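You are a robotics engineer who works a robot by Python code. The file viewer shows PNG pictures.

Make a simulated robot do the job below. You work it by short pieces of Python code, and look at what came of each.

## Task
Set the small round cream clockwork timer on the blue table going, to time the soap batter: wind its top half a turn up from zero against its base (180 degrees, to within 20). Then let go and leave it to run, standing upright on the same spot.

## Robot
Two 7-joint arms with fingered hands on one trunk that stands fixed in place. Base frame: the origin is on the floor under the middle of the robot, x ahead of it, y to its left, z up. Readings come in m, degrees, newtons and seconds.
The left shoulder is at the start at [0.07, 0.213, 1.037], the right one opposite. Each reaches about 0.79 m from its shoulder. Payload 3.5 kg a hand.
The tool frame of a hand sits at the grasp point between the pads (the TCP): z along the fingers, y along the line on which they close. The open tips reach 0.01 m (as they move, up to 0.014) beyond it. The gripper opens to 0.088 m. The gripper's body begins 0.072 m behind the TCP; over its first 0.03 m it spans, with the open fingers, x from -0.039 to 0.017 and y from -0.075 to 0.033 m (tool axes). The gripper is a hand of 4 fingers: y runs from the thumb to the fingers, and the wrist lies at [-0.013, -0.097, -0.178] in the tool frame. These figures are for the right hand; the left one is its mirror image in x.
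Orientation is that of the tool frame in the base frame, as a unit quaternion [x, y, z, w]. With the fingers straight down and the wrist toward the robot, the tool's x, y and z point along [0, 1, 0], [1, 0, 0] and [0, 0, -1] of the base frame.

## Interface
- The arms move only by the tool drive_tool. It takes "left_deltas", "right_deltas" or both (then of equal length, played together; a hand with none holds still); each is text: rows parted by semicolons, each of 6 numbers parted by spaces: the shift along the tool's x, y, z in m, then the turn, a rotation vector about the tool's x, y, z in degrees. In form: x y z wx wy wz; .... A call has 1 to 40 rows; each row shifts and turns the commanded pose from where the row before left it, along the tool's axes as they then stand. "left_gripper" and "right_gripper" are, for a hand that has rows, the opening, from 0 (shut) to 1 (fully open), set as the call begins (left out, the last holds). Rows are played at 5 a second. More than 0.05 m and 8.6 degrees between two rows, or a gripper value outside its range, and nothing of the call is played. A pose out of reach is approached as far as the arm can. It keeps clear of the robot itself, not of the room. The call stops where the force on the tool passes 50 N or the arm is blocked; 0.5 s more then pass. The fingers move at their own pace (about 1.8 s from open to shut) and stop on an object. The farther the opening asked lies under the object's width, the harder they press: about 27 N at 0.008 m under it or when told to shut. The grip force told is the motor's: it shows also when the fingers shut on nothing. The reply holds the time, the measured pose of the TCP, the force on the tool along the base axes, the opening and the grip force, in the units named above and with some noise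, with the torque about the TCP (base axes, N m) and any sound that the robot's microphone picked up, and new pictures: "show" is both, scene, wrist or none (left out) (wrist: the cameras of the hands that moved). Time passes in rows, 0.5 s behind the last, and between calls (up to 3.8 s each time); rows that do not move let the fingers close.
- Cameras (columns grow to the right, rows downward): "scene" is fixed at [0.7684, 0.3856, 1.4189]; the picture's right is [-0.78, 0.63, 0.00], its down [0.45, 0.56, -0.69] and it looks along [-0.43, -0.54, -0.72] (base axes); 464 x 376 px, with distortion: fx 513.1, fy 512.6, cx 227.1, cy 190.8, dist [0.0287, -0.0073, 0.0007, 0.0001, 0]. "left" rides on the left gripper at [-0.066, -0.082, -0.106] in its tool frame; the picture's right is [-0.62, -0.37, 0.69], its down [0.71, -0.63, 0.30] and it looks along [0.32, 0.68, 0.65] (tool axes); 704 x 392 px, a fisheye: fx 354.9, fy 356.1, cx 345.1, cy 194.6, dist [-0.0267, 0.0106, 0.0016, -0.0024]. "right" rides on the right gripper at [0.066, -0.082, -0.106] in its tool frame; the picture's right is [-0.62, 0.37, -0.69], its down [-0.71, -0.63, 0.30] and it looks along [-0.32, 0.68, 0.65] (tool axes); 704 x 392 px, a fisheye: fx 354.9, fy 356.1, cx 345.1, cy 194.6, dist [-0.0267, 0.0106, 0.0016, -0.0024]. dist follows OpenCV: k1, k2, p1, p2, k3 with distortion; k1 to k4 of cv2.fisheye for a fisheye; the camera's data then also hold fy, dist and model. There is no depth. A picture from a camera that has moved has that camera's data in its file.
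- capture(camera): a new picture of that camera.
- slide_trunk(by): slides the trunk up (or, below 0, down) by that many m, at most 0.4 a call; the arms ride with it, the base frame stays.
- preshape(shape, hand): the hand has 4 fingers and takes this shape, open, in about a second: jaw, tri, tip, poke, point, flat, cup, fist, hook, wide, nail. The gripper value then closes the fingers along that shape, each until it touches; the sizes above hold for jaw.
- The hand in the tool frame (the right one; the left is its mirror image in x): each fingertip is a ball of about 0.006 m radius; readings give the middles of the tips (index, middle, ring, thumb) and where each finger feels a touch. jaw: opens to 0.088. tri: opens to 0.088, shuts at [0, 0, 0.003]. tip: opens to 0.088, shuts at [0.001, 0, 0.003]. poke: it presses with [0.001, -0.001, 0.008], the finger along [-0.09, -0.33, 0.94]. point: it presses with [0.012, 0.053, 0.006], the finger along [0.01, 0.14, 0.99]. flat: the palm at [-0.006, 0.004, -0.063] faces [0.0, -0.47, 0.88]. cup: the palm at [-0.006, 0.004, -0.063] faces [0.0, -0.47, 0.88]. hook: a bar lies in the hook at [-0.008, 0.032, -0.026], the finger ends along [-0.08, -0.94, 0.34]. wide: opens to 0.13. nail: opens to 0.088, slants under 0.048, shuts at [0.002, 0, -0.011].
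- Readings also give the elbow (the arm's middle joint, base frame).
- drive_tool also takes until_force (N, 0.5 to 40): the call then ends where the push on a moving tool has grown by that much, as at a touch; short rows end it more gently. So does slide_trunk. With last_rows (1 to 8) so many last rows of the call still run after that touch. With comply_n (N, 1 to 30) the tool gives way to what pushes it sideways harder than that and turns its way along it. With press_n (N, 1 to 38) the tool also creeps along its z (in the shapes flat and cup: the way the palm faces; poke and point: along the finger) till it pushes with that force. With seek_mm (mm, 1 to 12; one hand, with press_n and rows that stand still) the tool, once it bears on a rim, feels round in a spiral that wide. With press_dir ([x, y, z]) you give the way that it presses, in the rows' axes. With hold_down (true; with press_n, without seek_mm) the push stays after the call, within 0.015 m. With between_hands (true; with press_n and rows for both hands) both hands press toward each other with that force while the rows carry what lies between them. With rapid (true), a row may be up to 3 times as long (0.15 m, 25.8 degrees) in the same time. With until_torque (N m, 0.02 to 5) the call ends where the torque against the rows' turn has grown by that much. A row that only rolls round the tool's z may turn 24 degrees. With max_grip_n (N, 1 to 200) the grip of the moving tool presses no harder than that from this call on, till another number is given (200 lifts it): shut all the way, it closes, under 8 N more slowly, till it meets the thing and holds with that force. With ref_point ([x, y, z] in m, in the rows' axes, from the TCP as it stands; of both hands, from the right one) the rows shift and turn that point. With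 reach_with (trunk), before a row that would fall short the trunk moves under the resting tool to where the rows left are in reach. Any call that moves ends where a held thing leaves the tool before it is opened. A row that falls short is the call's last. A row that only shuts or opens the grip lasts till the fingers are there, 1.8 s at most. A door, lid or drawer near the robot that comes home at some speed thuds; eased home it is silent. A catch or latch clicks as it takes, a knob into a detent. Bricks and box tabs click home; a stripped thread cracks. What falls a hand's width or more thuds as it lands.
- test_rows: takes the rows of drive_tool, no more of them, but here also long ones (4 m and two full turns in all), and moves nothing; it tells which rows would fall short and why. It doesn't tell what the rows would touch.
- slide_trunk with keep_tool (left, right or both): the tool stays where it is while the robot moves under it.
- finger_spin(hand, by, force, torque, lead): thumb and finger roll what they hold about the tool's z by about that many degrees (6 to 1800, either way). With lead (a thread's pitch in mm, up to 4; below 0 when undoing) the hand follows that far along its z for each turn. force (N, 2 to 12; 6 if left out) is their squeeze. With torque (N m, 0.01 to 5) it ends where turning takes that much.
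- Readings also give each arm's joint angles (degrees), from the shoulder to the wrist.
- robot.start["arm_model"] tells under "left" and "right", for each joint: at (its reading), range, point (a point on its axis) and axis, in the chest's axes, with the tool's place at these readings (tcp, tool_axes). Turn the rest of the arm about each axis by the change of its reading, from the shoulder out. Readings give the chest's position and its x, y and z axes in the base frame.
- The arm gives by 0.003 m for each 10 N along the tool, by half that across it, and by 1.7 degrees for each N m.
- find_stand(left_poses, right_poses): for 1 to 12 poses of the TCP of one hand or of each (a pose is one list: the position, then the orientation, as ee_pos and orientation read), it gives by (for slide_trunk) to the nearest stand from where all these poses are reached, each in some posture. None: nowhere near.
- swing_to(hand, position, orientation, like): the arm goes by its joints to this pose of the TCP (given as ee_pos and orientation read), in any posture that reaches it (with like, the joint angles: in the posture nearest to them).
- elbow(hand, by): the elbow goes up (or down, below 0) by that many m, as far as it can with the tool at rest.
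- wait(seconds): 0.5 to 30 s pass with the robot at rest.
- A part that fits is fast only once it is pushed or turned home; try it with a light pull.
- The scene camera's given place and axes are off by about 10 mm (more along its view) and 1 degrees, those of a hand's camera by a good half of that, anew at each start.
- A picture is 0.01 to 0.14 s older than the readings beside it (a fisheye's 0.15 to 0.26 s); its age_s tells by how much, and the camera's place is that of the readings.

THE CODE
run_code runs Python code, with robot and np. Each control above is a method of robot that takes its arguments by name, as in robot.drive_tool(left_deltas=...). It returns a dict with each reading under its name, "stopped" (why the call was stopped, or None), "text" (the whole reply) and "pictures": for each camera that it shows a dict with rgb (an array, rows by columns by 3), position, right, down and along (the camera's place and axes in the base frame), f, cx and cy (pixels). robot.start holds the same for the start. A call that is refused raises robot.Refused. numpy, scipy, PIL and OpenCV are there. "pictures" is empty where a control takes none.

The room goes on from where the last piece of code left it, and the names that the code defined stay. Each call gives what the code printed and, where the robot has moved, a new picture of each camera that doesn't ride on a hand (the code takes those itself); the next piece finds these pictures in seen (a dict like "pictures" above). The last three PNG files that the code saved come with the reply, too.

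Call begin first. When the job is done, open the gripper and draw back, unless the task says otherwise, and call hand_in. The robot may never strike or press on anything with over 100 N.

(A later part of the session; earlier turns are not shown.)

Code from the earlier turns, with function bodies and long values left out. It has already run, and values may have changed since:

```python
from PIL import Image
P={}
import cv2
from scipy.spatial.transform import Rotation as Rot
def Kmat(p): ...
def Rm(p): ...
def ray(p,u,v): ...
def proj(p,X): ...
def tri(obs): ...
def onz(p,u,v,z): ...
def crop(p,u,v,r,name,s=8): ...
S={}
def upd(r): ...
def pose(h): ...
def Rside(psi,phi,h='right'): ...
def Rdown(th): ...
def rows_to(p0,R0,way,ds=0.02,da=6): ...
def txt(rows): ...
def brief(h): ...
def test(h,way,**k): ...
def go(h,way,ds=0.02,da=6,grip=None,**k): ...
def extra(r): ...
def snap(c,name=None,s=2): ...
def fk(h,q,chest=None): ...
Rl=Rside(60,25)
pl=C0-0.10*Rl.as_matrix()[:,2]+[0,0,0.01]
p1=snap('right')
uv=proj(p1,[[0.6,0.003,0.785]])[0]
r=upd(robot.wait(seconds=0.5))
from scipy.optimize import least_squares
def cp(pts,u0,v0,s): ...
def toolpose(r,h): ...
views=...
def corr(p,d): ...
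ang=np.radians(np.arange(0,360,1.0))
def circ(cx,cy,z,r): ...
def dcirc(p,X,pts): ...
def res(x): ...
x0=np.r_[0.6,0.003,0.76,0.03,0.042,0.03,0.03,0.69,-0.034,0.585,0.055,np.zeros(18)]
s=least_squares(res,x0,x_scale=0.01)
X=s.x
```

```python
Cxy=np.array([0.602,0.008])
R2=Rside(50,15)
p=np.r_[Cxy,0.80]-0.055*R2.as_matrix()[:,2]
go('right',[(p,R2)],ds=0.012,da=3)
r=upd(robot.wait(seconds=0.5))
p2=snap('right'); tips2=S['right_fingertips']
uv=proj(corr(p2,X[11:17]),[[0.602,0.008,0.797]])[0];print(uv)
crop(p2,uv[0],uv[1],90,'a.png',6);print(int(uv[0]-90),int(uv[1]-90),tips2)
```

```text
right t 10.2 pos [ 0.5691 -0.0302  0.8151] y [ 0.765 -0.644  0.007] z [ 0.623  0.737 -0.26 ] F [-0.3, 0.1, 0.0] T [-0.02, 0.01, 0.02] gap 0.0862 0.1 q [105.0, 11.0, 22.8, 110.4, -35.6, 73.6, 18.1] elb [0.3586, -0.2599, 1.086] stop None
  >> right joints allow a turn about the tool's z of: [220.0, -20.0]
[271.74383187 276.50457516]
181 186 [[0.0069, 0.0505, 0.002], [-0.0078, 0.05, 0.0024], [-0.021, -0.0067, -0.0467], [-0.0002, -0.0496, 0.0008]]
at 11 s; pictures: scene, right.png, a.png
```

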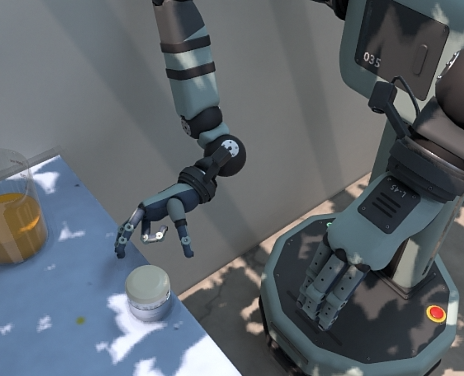

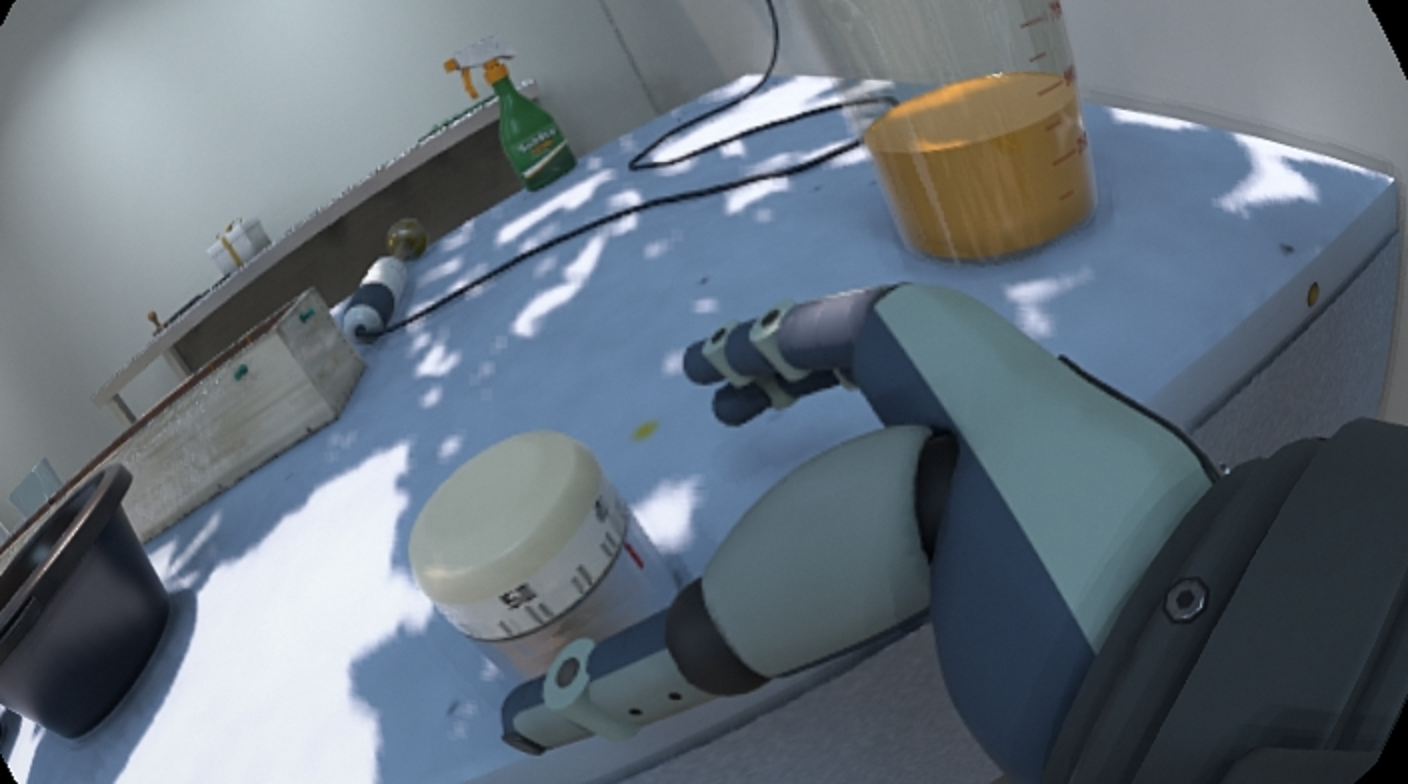

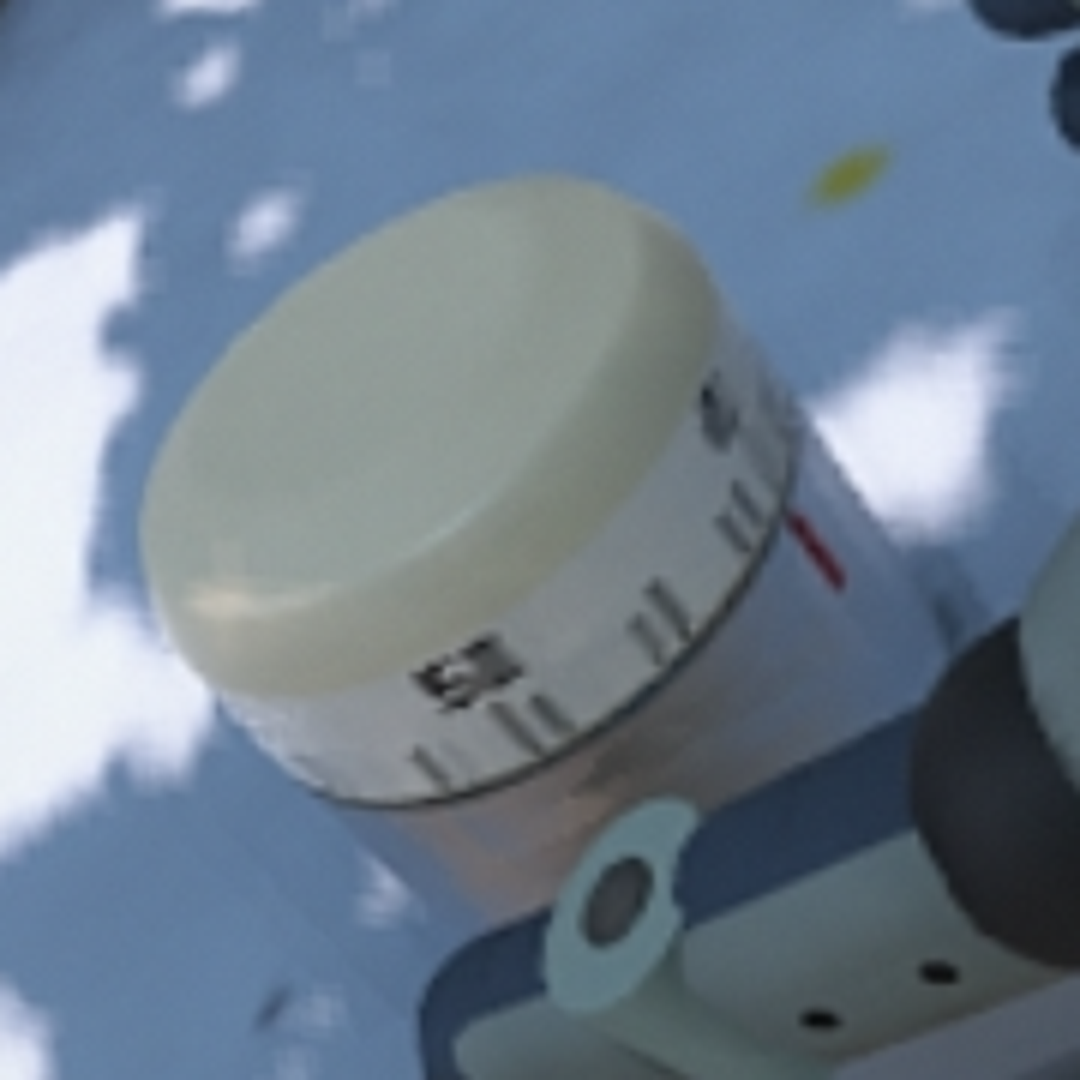

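```python
go('left',[([0.60,0.06,0.92],Rdown(-60))],ds=0.02,da=6)
r=upd(robot.wait(seconds=0.5))
p3=snap('left'); tips3=S['left_fingertips']
uv=proj(corr(p3,X[17:23]),[[0.602,0.008,0.797]])[0];print(uv)
crop(p3,uv[0],uv[1],80,'a.png',6);print(int(uv[0]-80),int(uv[1]-80),tips3)
```

```text
left t 14.3 pos [0.5998 0.0608 0.9202] y [ 0.502 -0.865  0.006] z [ 0.003 -0.005 -1.   ] F [-1.0, 0.1, 0.7] T [0.01, 0.0, -0.01] gap 0.0876 0.0 q [125.6, 18.7, 45.1, 76.6, 20.0, -34.3, -68.0] elb [0.3149, 0.2887, 1.1876] stop None
  >> left joints allow a turn about the tool's z of: [50.0, -110.0]
[470.22861656 224.89475039]
390 144 [[-0.0049, 0.0492, 0.0022], [0.0088, 0.0504, 0.0035], [0.0228, 0.05, 0.0002], [0.0006, -0.0501, 0.0008]]
at 15 s; pictures: scene, left.png, a.png
```

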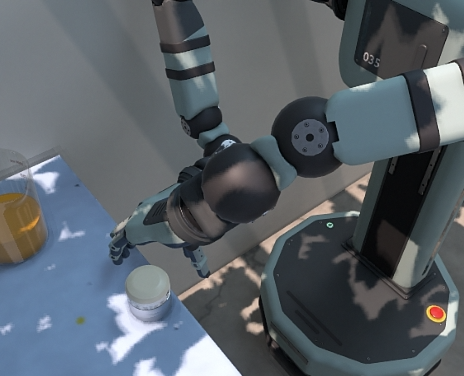

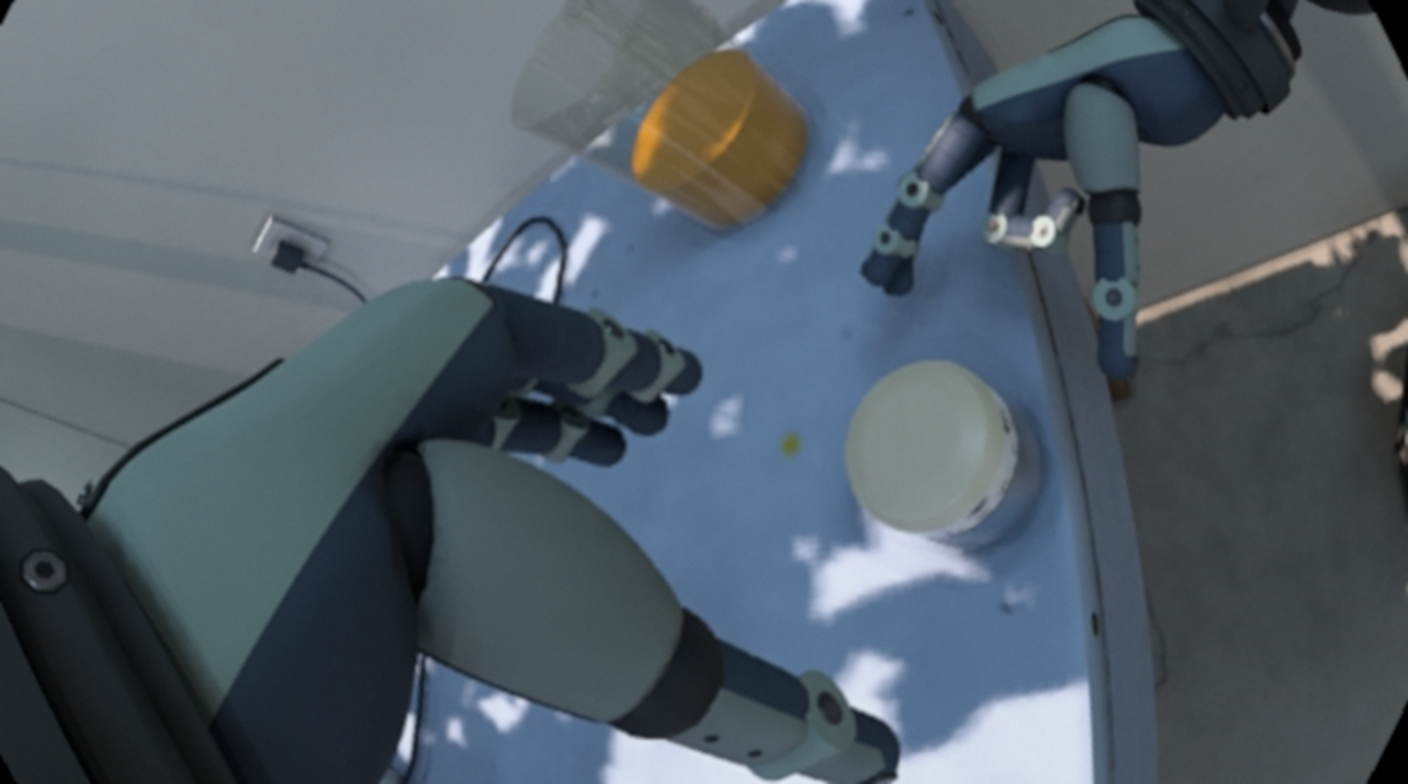

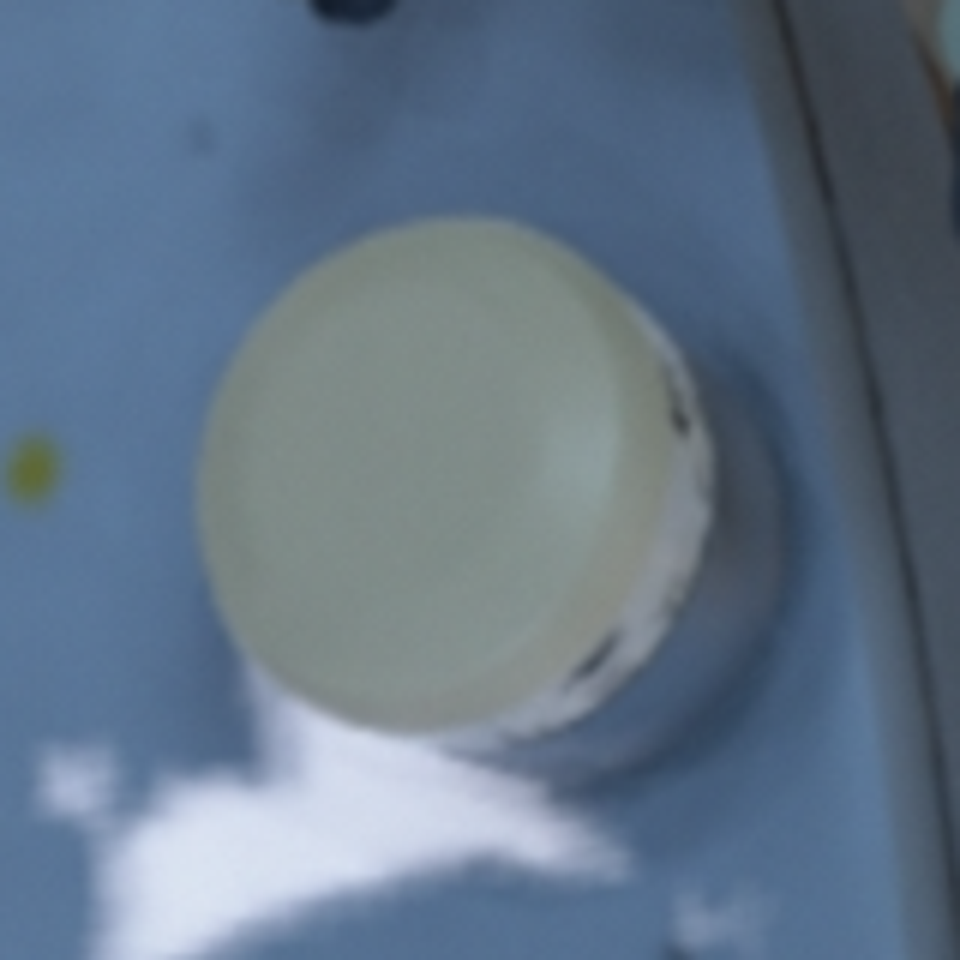

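```python
views=views[:4]
views+= [dict(p=p2,c='right',seam=cp([(330,798),(400,808),(500,780),(600,720),(700,635),(770,540),(798,450)],181,186,6),bot=[],
   band=cp([(225,688),(300,697),(400,668),(500,612),(600,520),(680,410),(715,330)],181,186,6),pts={'y':cp([(850,177)],181,186,6)[0],'d':cp([(272,1010)],181,186,6)[0]}),
  dict(p=p3,c='left',seam=cp([(690,380),(716,470),(700,570),(640,670),(560,730)],390,144,6),bot=cp([(750,400),(790,520),(760,650),(680,750),(600,790)],390,144,6),
   band=cp([(640,330),(672,450),(645,570),(570,670),(490,720)],390,144,6),pts={'y':cp([(33,470)],390,144,6)[0],'d':(502.7,303)})]
pR,RR=pose('right'); pL,RL=pose('left')
tR=pR+RR.apply(tips2); tL=pL+RL.apply(tips3)
h2=lambda a,b:((a+.5)/2-.5,(b+.5)/2-.5)
fix=[(p2,'right',tR[0],h2(704,363)),(p2,'right',tR[1],h2(734,404)),(p2,'right',tR[3],h2(533,716)),
     (p3,'left',tL[0],h2(680,372)),(p3,'left',tL[1],h2(648,414)),(p3,'left',tL[2],h2(605,444)),
     (p3,'left',tR[0],h2(879,270)),(p3,'left',tR[3],h2(1118,360))]
def res2(x):
    D={'right':x[11:17],'left':x[17:23]}
    o=[]
    for p,c,Xw,uv in fix: o+=list((proj(corr(p,D[c]),Xw)[0]-uv)/2.0)
    return np.r_[res(x),o]
s=least_squares(res2,X,x_scale=0.01); print(s.x.round(4),s.cost); print(np.sqrt(np.diag(np.linalg.inv(s.jac.T@s.jac)))[:7].round(4)); print(s.fun[-16:].round(1))
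X=s.x
def cc(p,c): return corr(p,{'right':X[11:17],'left':X[17:23],'scene':X[23:29]}[c])
def overlay(p,c,name,r=90,s=6,circs=None):
    q=cc(p,c); uv=proj(q,[[X[0],X[1],X[2]+0.03]])[0]; u0,v0=int(uv[0]-r),int(uv[1]-r)
    im=np.array(Image.fromarray(p['rgb']).crop((u0,v0,u0+2*r,v0+2*r)).resize((2*r*s,2*r*s),Image.BICUBIC))
    for h,rad in circs or [(0,X[6]),(X[3],X[5]),(X[4],X[5]),(0.058,0.0295),(0.063,0.022)]:
        for a,b in proj(q,circ(X[0],X[1],X[2]+h,rad))[::4]: cv2.circle(im,(int((a-u0+.5)*s),int((b-v0+.5)*s)),1,(255,0,0),-1)
    Image.fromarray(im).save(name)
overlay(p2,'right','a.png');overlay(p3,'left','b.png',70)
```

```text
[ 6.090e-01  8.700e-03  7.591e-01  3.530e-02  5.100e-02  3.150e-02
  3.030e-02  7.020e-01 -3.090e-02  6.017e-01  6.470e-02  7.400e-03
 -4.300e-03 -7.400e-03 -6.800e-03 -5.300e-03 -3.900e-03 -1.040e-02
 -2.300e-03  7.200e-03 -3.500e-03 -1.400e-03 -2.600e-03 -6.000e-04
  1.700e-03 -4.900e-03 -2.400e-03 -8.000e-04 -6.200e-03] 70.1820366953464
[0.0006 0.0003 0.0009 0.0006 0.0006 0.0002 0.0003]
[-0.9 -0.2 -0.6 -0.1 -0.1 -0.7  0.1  0.3  0.2 -0.7  0.6  0.6 -0.  -0.
  0.4 -1.3]
at 15 s; pictures: a.png, b.png
```

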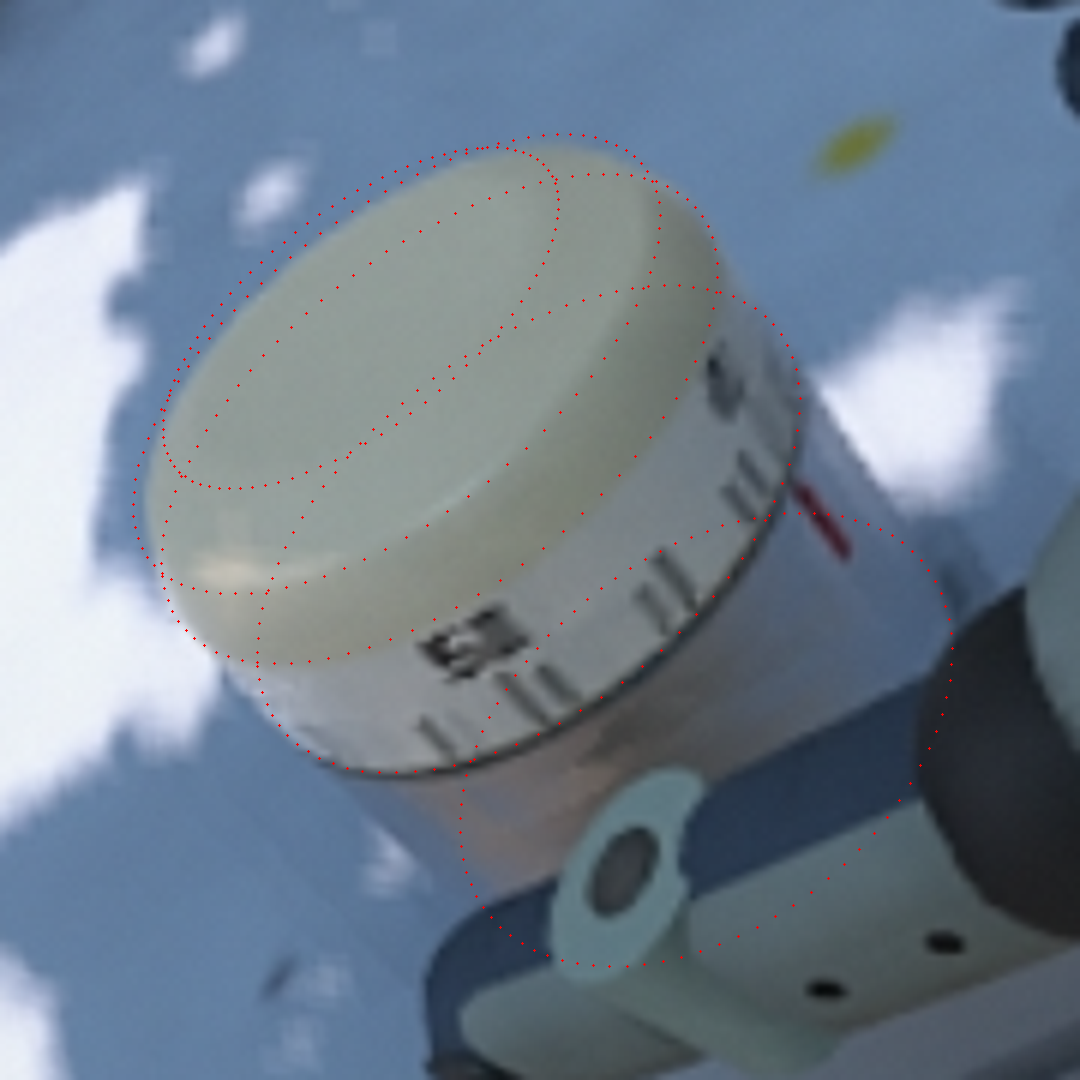

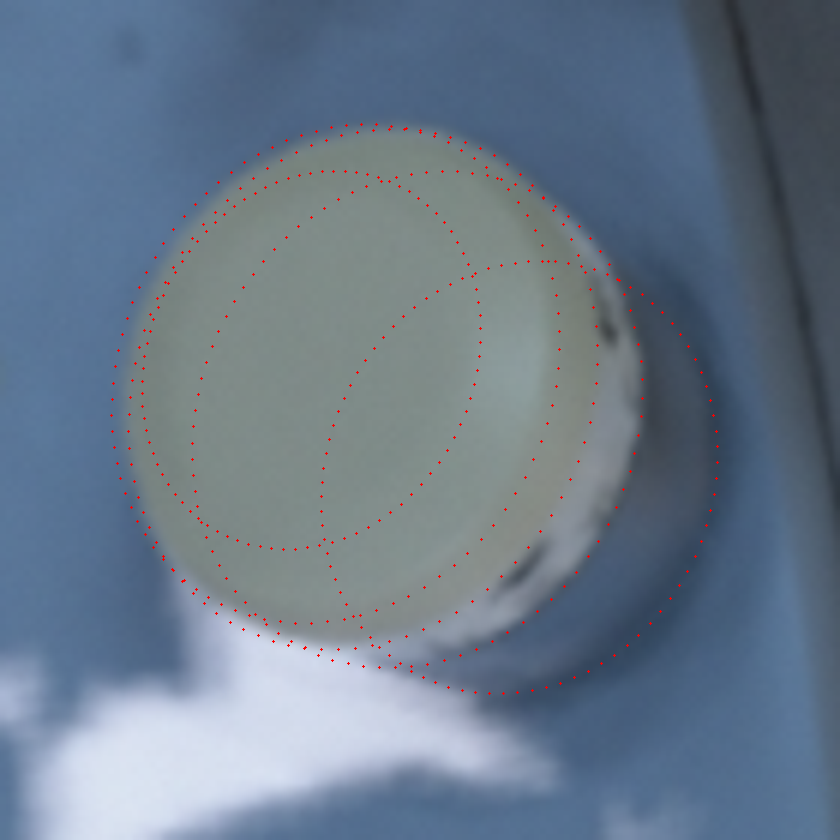

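```python
sc=cc(P['scene'],'scene'); l3=cc(p3,'left')
for nm,a,b in [('pip',(146,238),(498,113.5)),('dip',(158,236),(521.5,115)),('tip',(164,229),(535,100))]:
    Xw,e=tri([(sc,*a),(l3,*b)]); print(nm,RR.inv().apply(Xw-pR).round(4),np.round(e,4))
    # on plane x_tool=-0.022
    o,d=ray(l3,*b); o=RR.inv().apply(o-pR); d=RR.inv().apply(d); print('   ',(o+d*(-0.022-o[0])/d[0]).round(4))
Cxy=X[:2].copy(); ZT=X[2]
for psi,phi in [(50,25),(60,25),(70,25),(80,25)]:
    Rh=Rside(psi,phi); ph=np.r_[Cxy,ZT+0.019]-0.003*Rh.as_matrix()[:,2]
    print(psi,phi); test('right',[(ph,Rh)],ds=0.01,da=4)
```

```text
pip [-0.0181  0.0193 -0.0274] [0.0012 0.0012]
    [-0.022   0.0225 -0.0288]
dip [-0.0221  0.0016 -0.0323] [0.0005 0.0005]
    [-0.022   0.0019 -0.0327]
tip [-0.024  -0.0059 -0.0458] [0.0013 0.0013]
    [-0.022  -0.0059 -0.0465]
50 25
every row is in reach
right fingertips at the last pose, as now bent (base frame): [[0.647, -0.023, 0.784], [0.644, -0.027, 0.77], [0.568, -0.03, 0.779], [0.568, 0.039, 0.778]]
60 25
every row is in reach
right fingertips at the last pose, as now bent (base frame): [[0.652, -0.015, 0.784], [0.65, -0.02, 0.769], [0.576, -0.036, 0.779], [0.564, 0.032, 0.778]]
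70 25
every row is in reach
right fingertips at the last pose, as now bent (base frame): [[0.656, -0.007, 0.784], [0.654, -0.013, 0.77], [0.584, -0.041, 0.779], [0.56, 0.023, 0.778]]
80 25
every row is in reach
right fingertips at the last pose, as now bent (base frame): [[0.658, 0.001, 0.784], [0.657, -0.004, 0.77], [0.593, -0.044, 0.779], [0.558, 0.015, 0.778]]
at 15 s; pictures: scene
```

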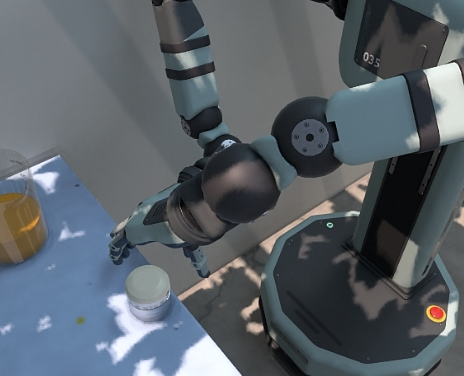

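```python
for psi in [60,70,78]:
    Rh=Rside(psi,25); zh=Rh.as_matrix()[:,2]; hz=np.r_[zh[:2]/np.linalg.norm(zh[:2]),0]
    r=go('right',[(np.r_[Cxy,ZT+0.045]-0.04*hz,Rh)],ds=0.008,da=3)
    if S['right_elbow'][1]<-0.285 or 'leant' in r['text']: break
p4=snap('right'); p5=snap('left')
```

```text
right t 16.2 pos [ 0.5881 -0.0273  0.8022] y [ 0.863 -0.505 -0.003] z [ 0.456  0.784 -0.421] F [-0.1, 0.0, -0.1] T [0.03, -0.03, 0.0] gap 0.0862 0.0 q [107.3, 18.0, 29.0, 106.6, -18.3, 53.5, 18.6] elb [0.3486, -0.2894, 1.0971] stop None
  >> right joints allow a turn about the tool's z of: [240.0, -200.0]
at 16 s; pictures: scene, right.png, left.png
```

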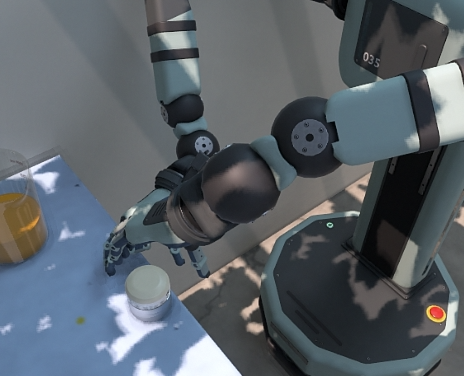

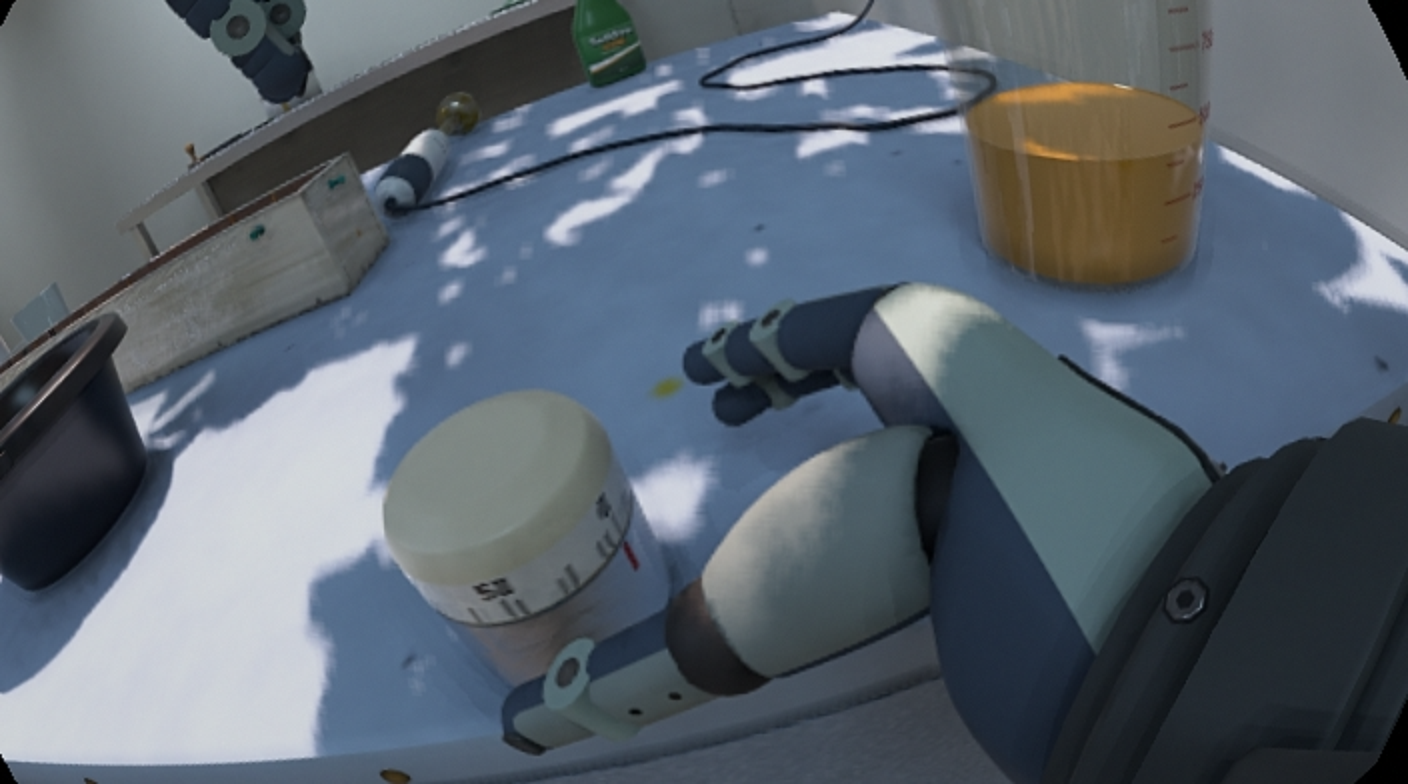

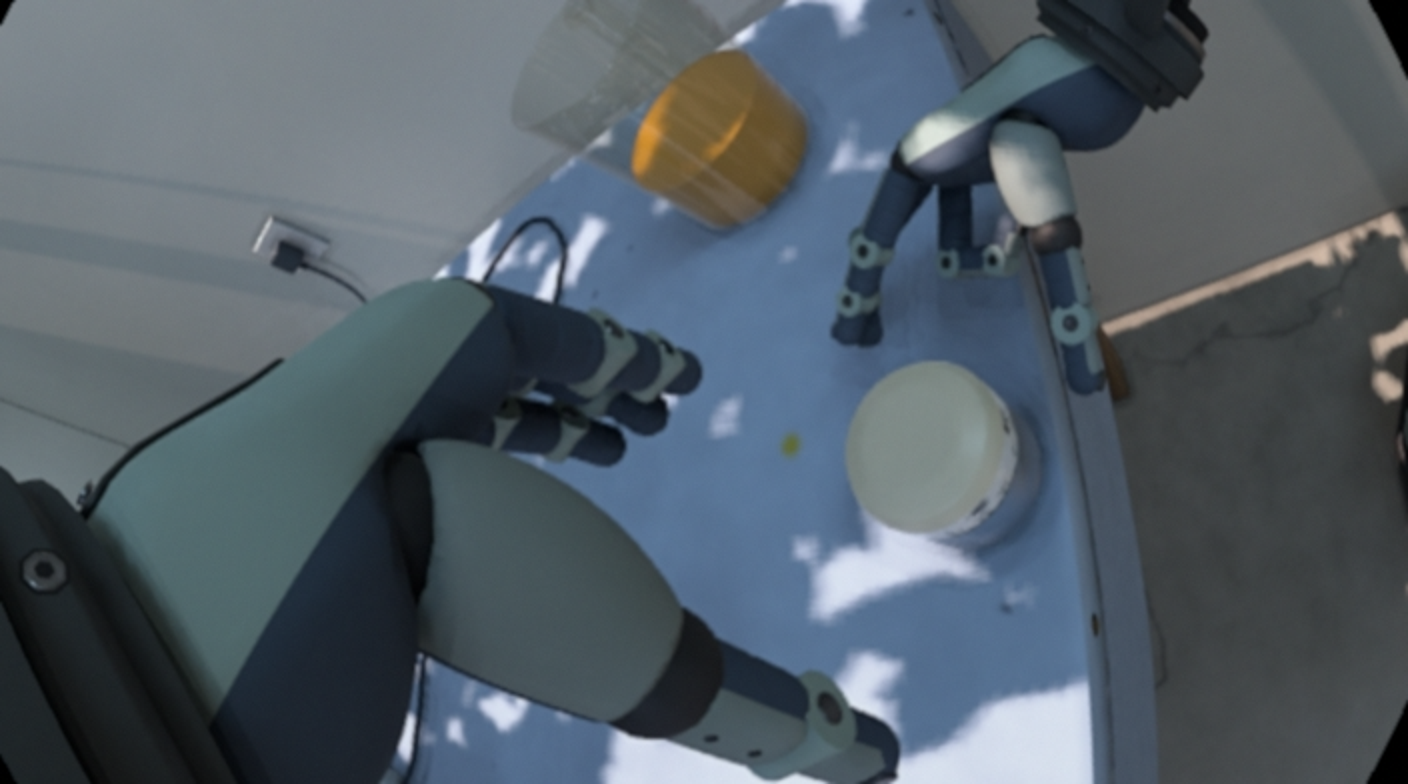

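```python
r=upd(robot.elbow(hand='right',by=0.02)); brief('right'); extra(r)
for psi in [66,72,78]:
    if S['right_elbow'][1]<-0.29 or 'leant' in r['text']: break
    Rh=Rside(psi,25); zh=Rh.as_matrix()[:,2]; hz=np.r_[zh[:2]/np.linalg.norm(zh[:2]),0]
    r=go('right',[(np.r_[Cxy,ZT+0.04]-0.03*hz,Rh)],ds=0.008,da=3)
print(psi)
p4=snap('right'); p5=snap('left')
```

```text
right t 16.9 pos [ 0.5873 -0.025   0.8012] y [ 0.863 -0.505 -0.003] z [ 0.456  0.784 -0.421] F [0.7, -0.3, -0.8] T [0.0, 0.02, 0.02] gap 0.0862 0.1 q [111.6, 10.7, 21.6, 106.7, -18.3, 55.0, 29.1] elb [0.3504, -0.2581, 1.1151] stop None
right t 17.9 pos [ 0.5988 -0.0204  0.8015] y [ 0.913 -0.408  0.003] z [ 0.371  0.825 -0.426] F [-0.5, 0.4, -0.3] T [0.0, -0.02, 0.03] gap 0.0862 0.0 q [111.2, 9.1, 16.9, 101.6, -27.2, 47.0, 24.6] elb [0.3529, -0.2504, 1.1163] stop None
  >> right joints allow a turn about the tool's z of: [250.0, -100.0]
right t 18.8 pos [ 0.599  -0.021   0.7993] y [ 0.953 -0.304  0.004] z [ 0.277  0.863 -0.422] F [-0.1, -0.3, -0.1] T [0.0, 0.0, 0.02] gap 0.0862 0.0 q [110.1, 9.1, 12.5, 97.9, -36.6, 39.5, 19.6] elb [0.3538, -0.2549, 1.1117] stop None
  >> right joints allow a turn about the tool's z of: [170.0, -80.0]
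right t 19.7 pos [ 0.6027 -0.0209  0.7977] y [ 0.978 -0.21  -0.006] z [ 0.188  0.889 -0.418] F [-0.3, -0.4, -0.7] T [0.01, 0.0, -0.03] gap 0.0862 0.1 q [108.7, 9.5, 10.3, 92.7, -41.3, 31.3, 18.3] elb [0.3539, -0.2552, 1.1051] stop None
  >> right joints allow a turn about the tool's z of: [150.0, -70.0]
78
at 20 s; pictures: scene, right.png, left.png
```

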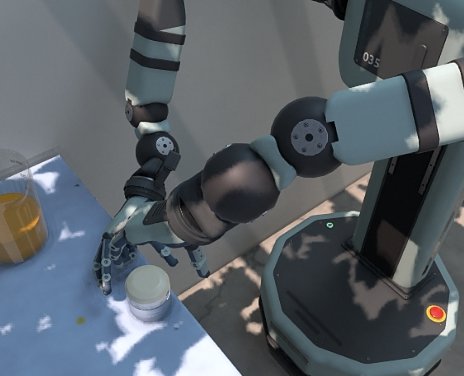

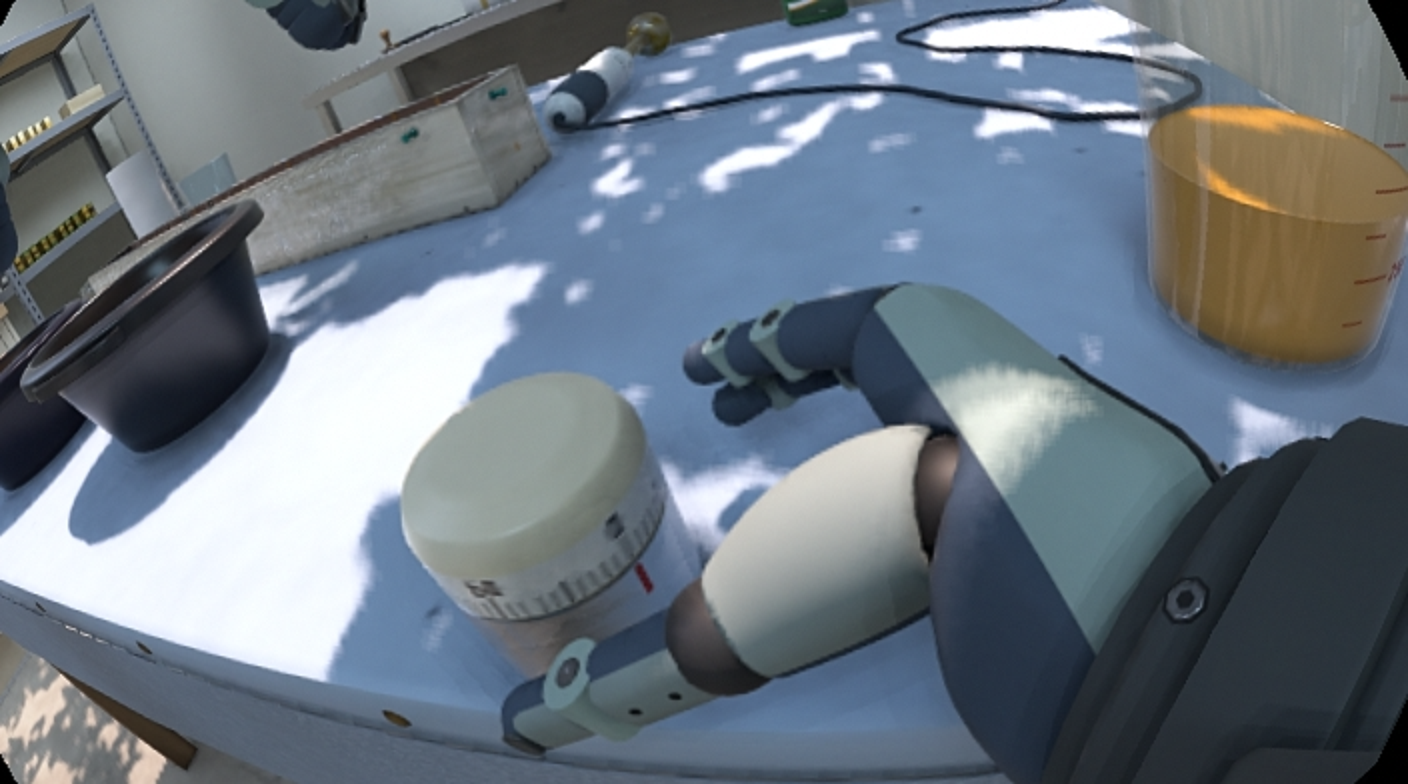

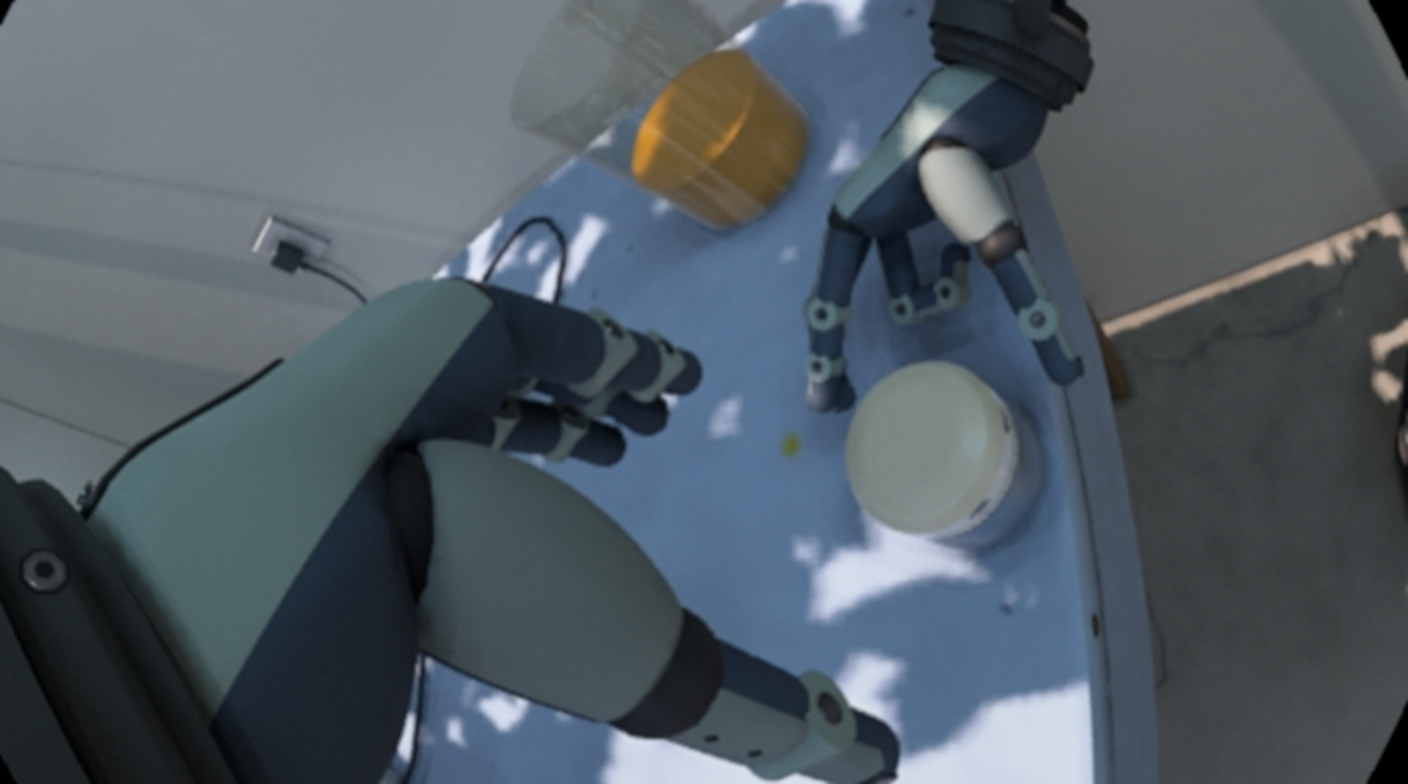

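```python
p,R=pose('right')
go('right',[([p[0],p[1],0.783],Rh)],ds=0.005)
p,R=pose('right')
r=go('right',[([p[0],p[1],0.767],Rh)],ds=0.001,until_force=2.0)
print(S['right_fingertips'])
p,R=pose('right'); print((p+R.apply(S['right_fingertips'])).round(4)); ztouch=p[2]
r=go('right',[(p+[0,0,0.005],Rh)],ds=0.003)
```

```text
right t 21.2 pos [ 0.6016 -0.0189  0.7833] y [ 0.978 -0.209  0.002] z [ 0.19   0.886 -0.424] F [0.1, -0.1, 1.2] T [0.01, 0.0, 0.02] gap 0.0862 0.0 q [106.1, 9.0, 10.4, 91.0, -42.0, 32.2, 17.2] elb [0.3588, -0.2548, 1.0918] stop None
  >> right joints allow a turn about the tool's z of: [140.0, -60.0]
right t 23.9 pos [ 0.6017 -0.0195  0.7764] y [ 0.978 -0.211  0.004] z [ 0.193  0.885 -0.424] F [0.6, 0.4, 2.2] T [-0.06, -0.03, 0.02] gap 0.0862 0.2 q [104.9, 8.9, 10.3, 90.1, -42.4, 32.3, 16.8] elb [0.3612, -0.2535, 1.0831] stop stopped in row 11 (right hand): the force on the tool changed by as much as was asked; the commanded pose now lies on the row's line, as far along as the tool got
  >> right_touch: [-, -, [-0.0303, 0.0204, -0.0265], -]
  >> right joints allow a turn about the tool's z of: [140.0, -60.0]
  >> stopped in row 11 (right hand): the force on the tool changed by as much as was asked; the commanded pose now lies on the row's line, as far along as the tool got
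[[0.0069, 0.0505, 0.002], [-0.0078, 0.05, 0.0024], [-0.0211, -0.0059, -0.0458], [-0.0002, -0.0496, 0.0008]]
[[ 0.652  -0.0255  0.782 ]
 [ 0.6504 -0.0312  0.7685]
 [ 0.5853 -0.0675  0.7767]
 [ 0.5534 -0.0084  0.7757]]
right t 24.7 pos [ 0.6023 -0.02    0.7809] y [ 0.979 -0.205 -0.005] z [ 0.183  0.887 -0.424] F [0.0, 0.3, 0.2] T [-0.01, 0.01, 0.0] gap 0.0862 0.2 q [105.7, 9.1, 10.3, 90.4, -42.0, 31.4, 17.4] elb [0.361, -0.252, 1.0875] stop None
  >> right joints allow a turn about the tool's z of: [140.0, -60.0]
at 25 s; pictures: scene
```

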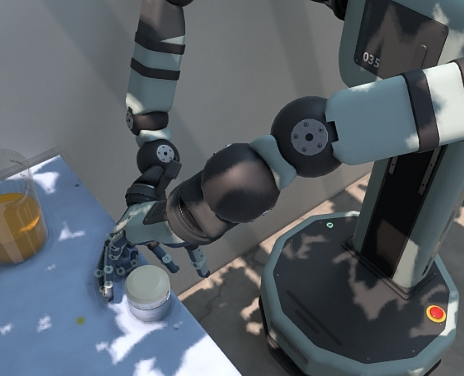

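```python
ZT=0.760
ph=np.r_[Cxy,0.7795]-0.0045*hz
r=go('right',[(ph,Rh)],ds=0.004,until_force=2.5)
r=upd(robot.wait(seconds=0.5)); brief('right')
p4=snap('right'); p5=snap('left')
overlay(p4,'right','a.png',110,5)
```

```text
right t 26.4 pos [0.6078 0.0063 0.7787] y [ 0.979 -0.203 -0.006] z [ 0.182  0.888 -0.423] F [-0.2, 0.1, -0.9] T [0.0, -0.03, 0.03] gap 0.0862 0.1 q [104.8, 6.4, 13.0, 88.1, -38.0, 32.3, 20.1] elb [0.3609, -0.2373, 1.084] stop None
  >> right joints allow a turn about the tool's z of: [140.0, -60.0]
right t 26.9 pos [0.6078 0.006  0.7786] y [ 0.979 -0.203 -0.004] z [ 0.182  0.887 -0.424] F [-0.1, -0.1, -1.2] T [0.04, 0.01, 0.0] gap 0.0862 0.0 q [104.8, 6.4, 13.0, 88.1, -38.0, 32.3, 20.1] elb [0.3609, -0.2373, 1.084] stop None
at 27 s; pictures: scene, right.png, left.png, a.png
```

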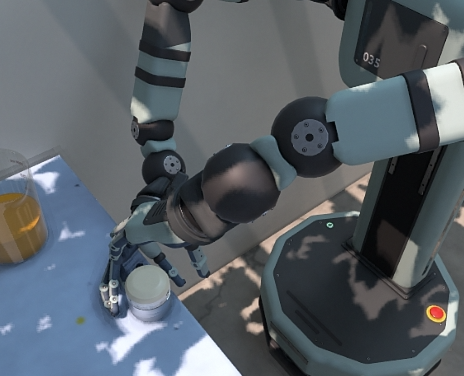

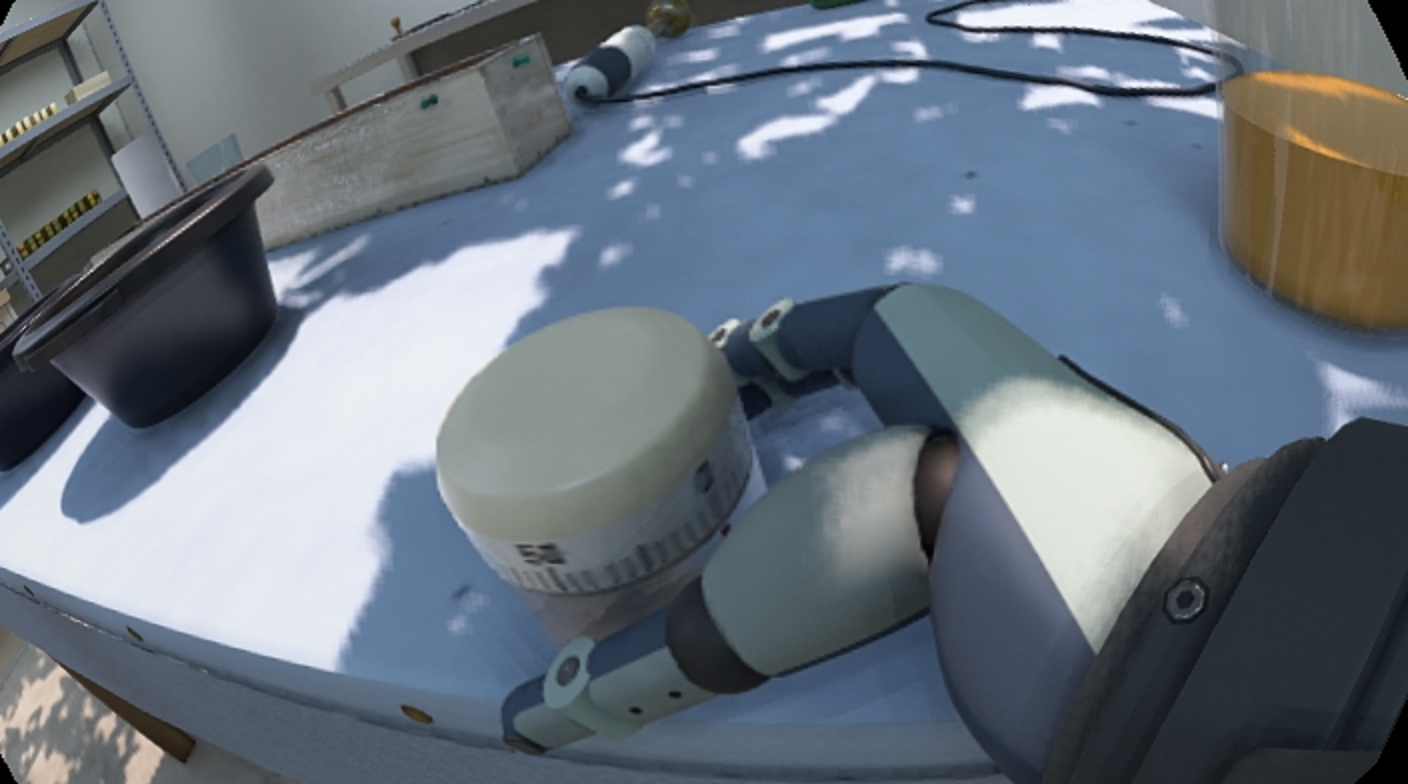

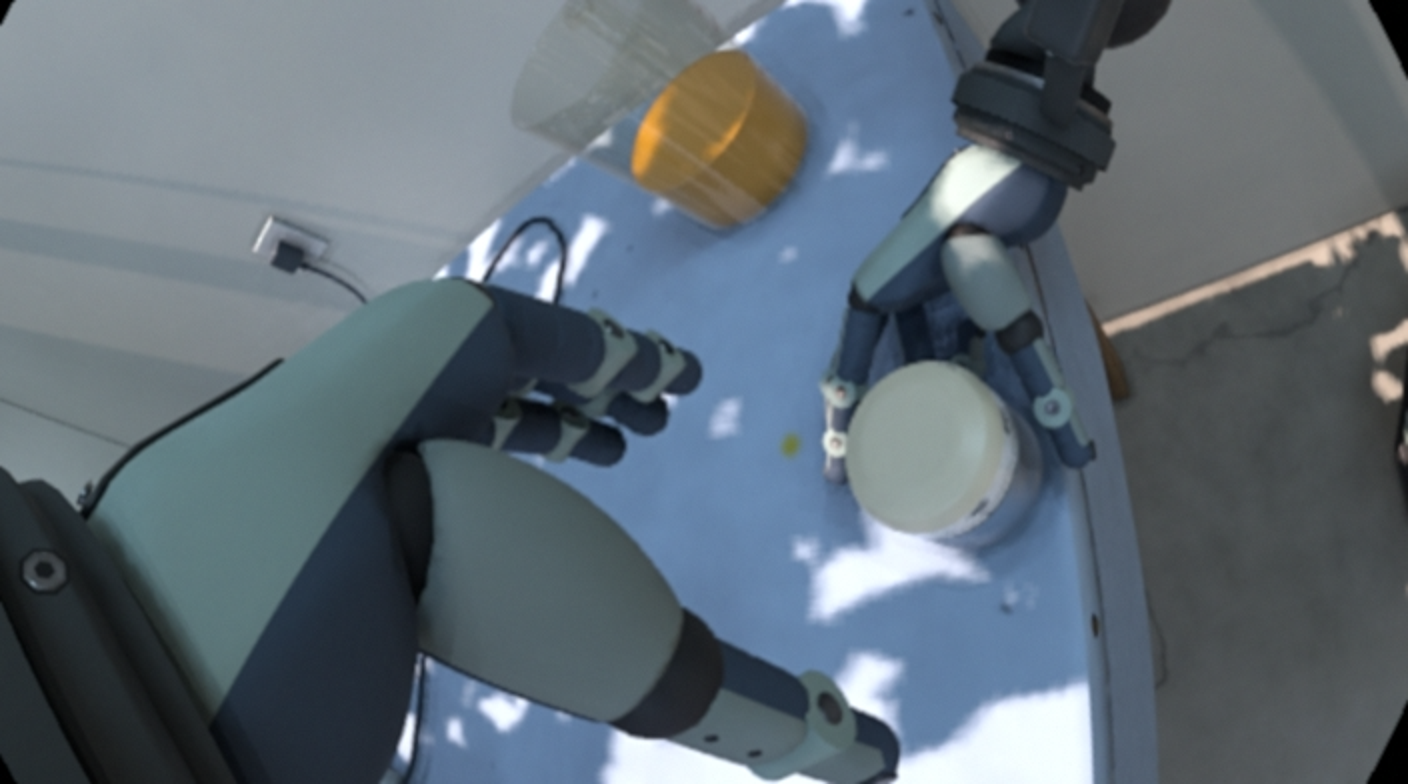

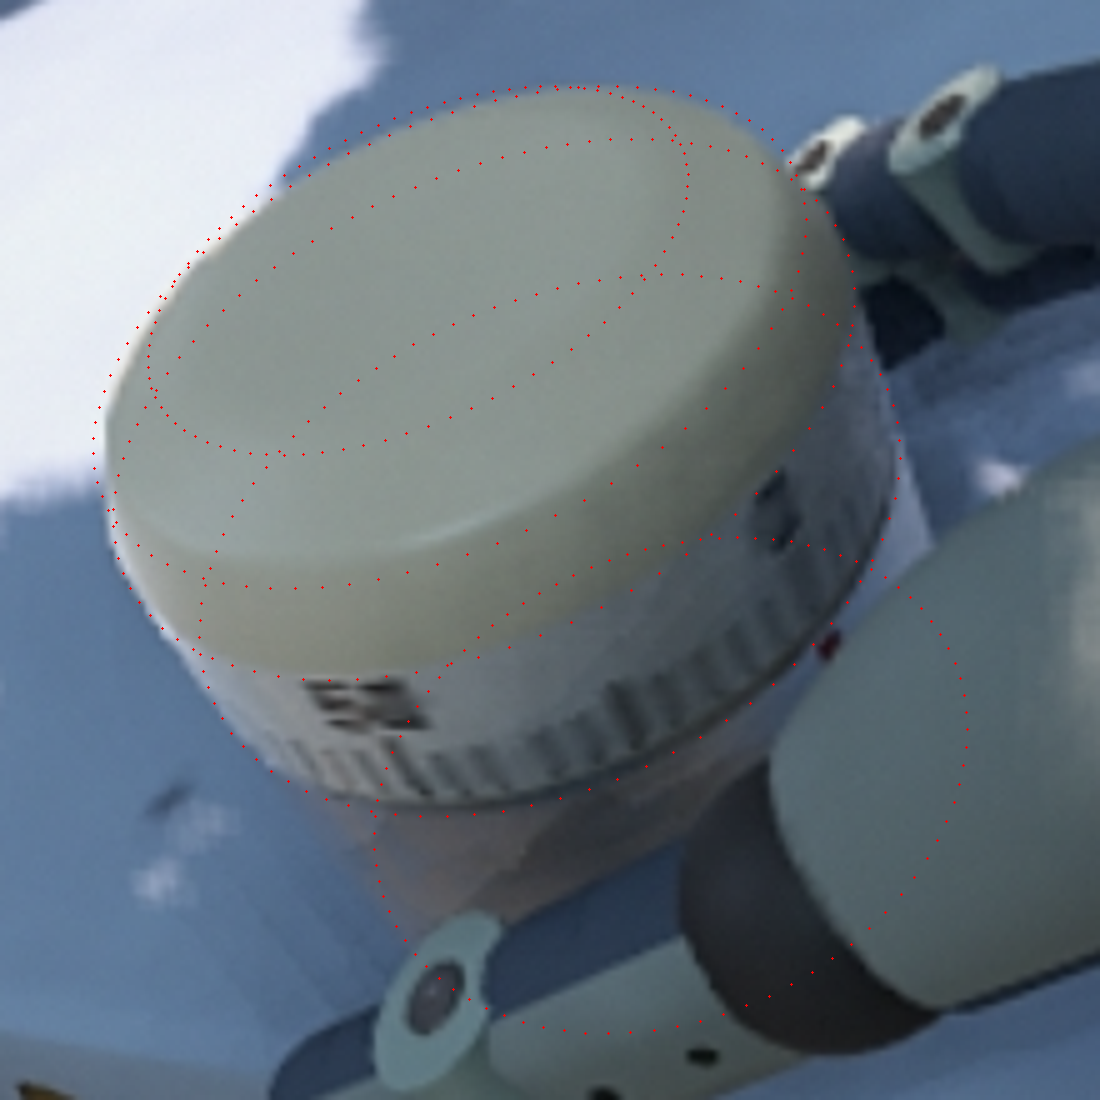

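```python
Z='0 0 0 0 0 0'
def grip(h,g,n=1,**k):
    r=upd(robot.drive_tool(**{h+'_deltas':';'.join([Z]*n),h+'_gripper':g},**k)); brief(h); extra(r); print('  tips',S[h+'_fingertips']); return r
r=grip('right',0.55,8,max_grip_n=5)
p5=snap('left')
```

```text
right t 29.5 pos [0.6077 0.0061 0.7786] y [ 0.979 -0.203 -0.004] z [ 0.182  0.887 -0.424] F [-0.5, 0.9, 1.1] T [-0.02, 0.03, 0.02] gap 0.0558 4.7 q [104.8, 6.4, 13.0, 88.1, -37.9, 32.3, 20.1] elb [0.3609, -0.2373, 1.084] stop None
  >> right_touch: [[0.0071, 0.0304, 0.0026], [-0.0072, 0.0298, 0.004], -, [0.0009, -0.0323, 0.0038]]
  >> right joints allow a turn about the tool's z of: [140.0, -60.0]
  tips [[0.008, 0.0338, 0.003], [-0.0065, 0.034, 0.003], [-0.0211, -0.0037, -0.0528], [-0.0001, -0.0375, 0.0024]]
at 30 s; pictures: scene, left.png
```

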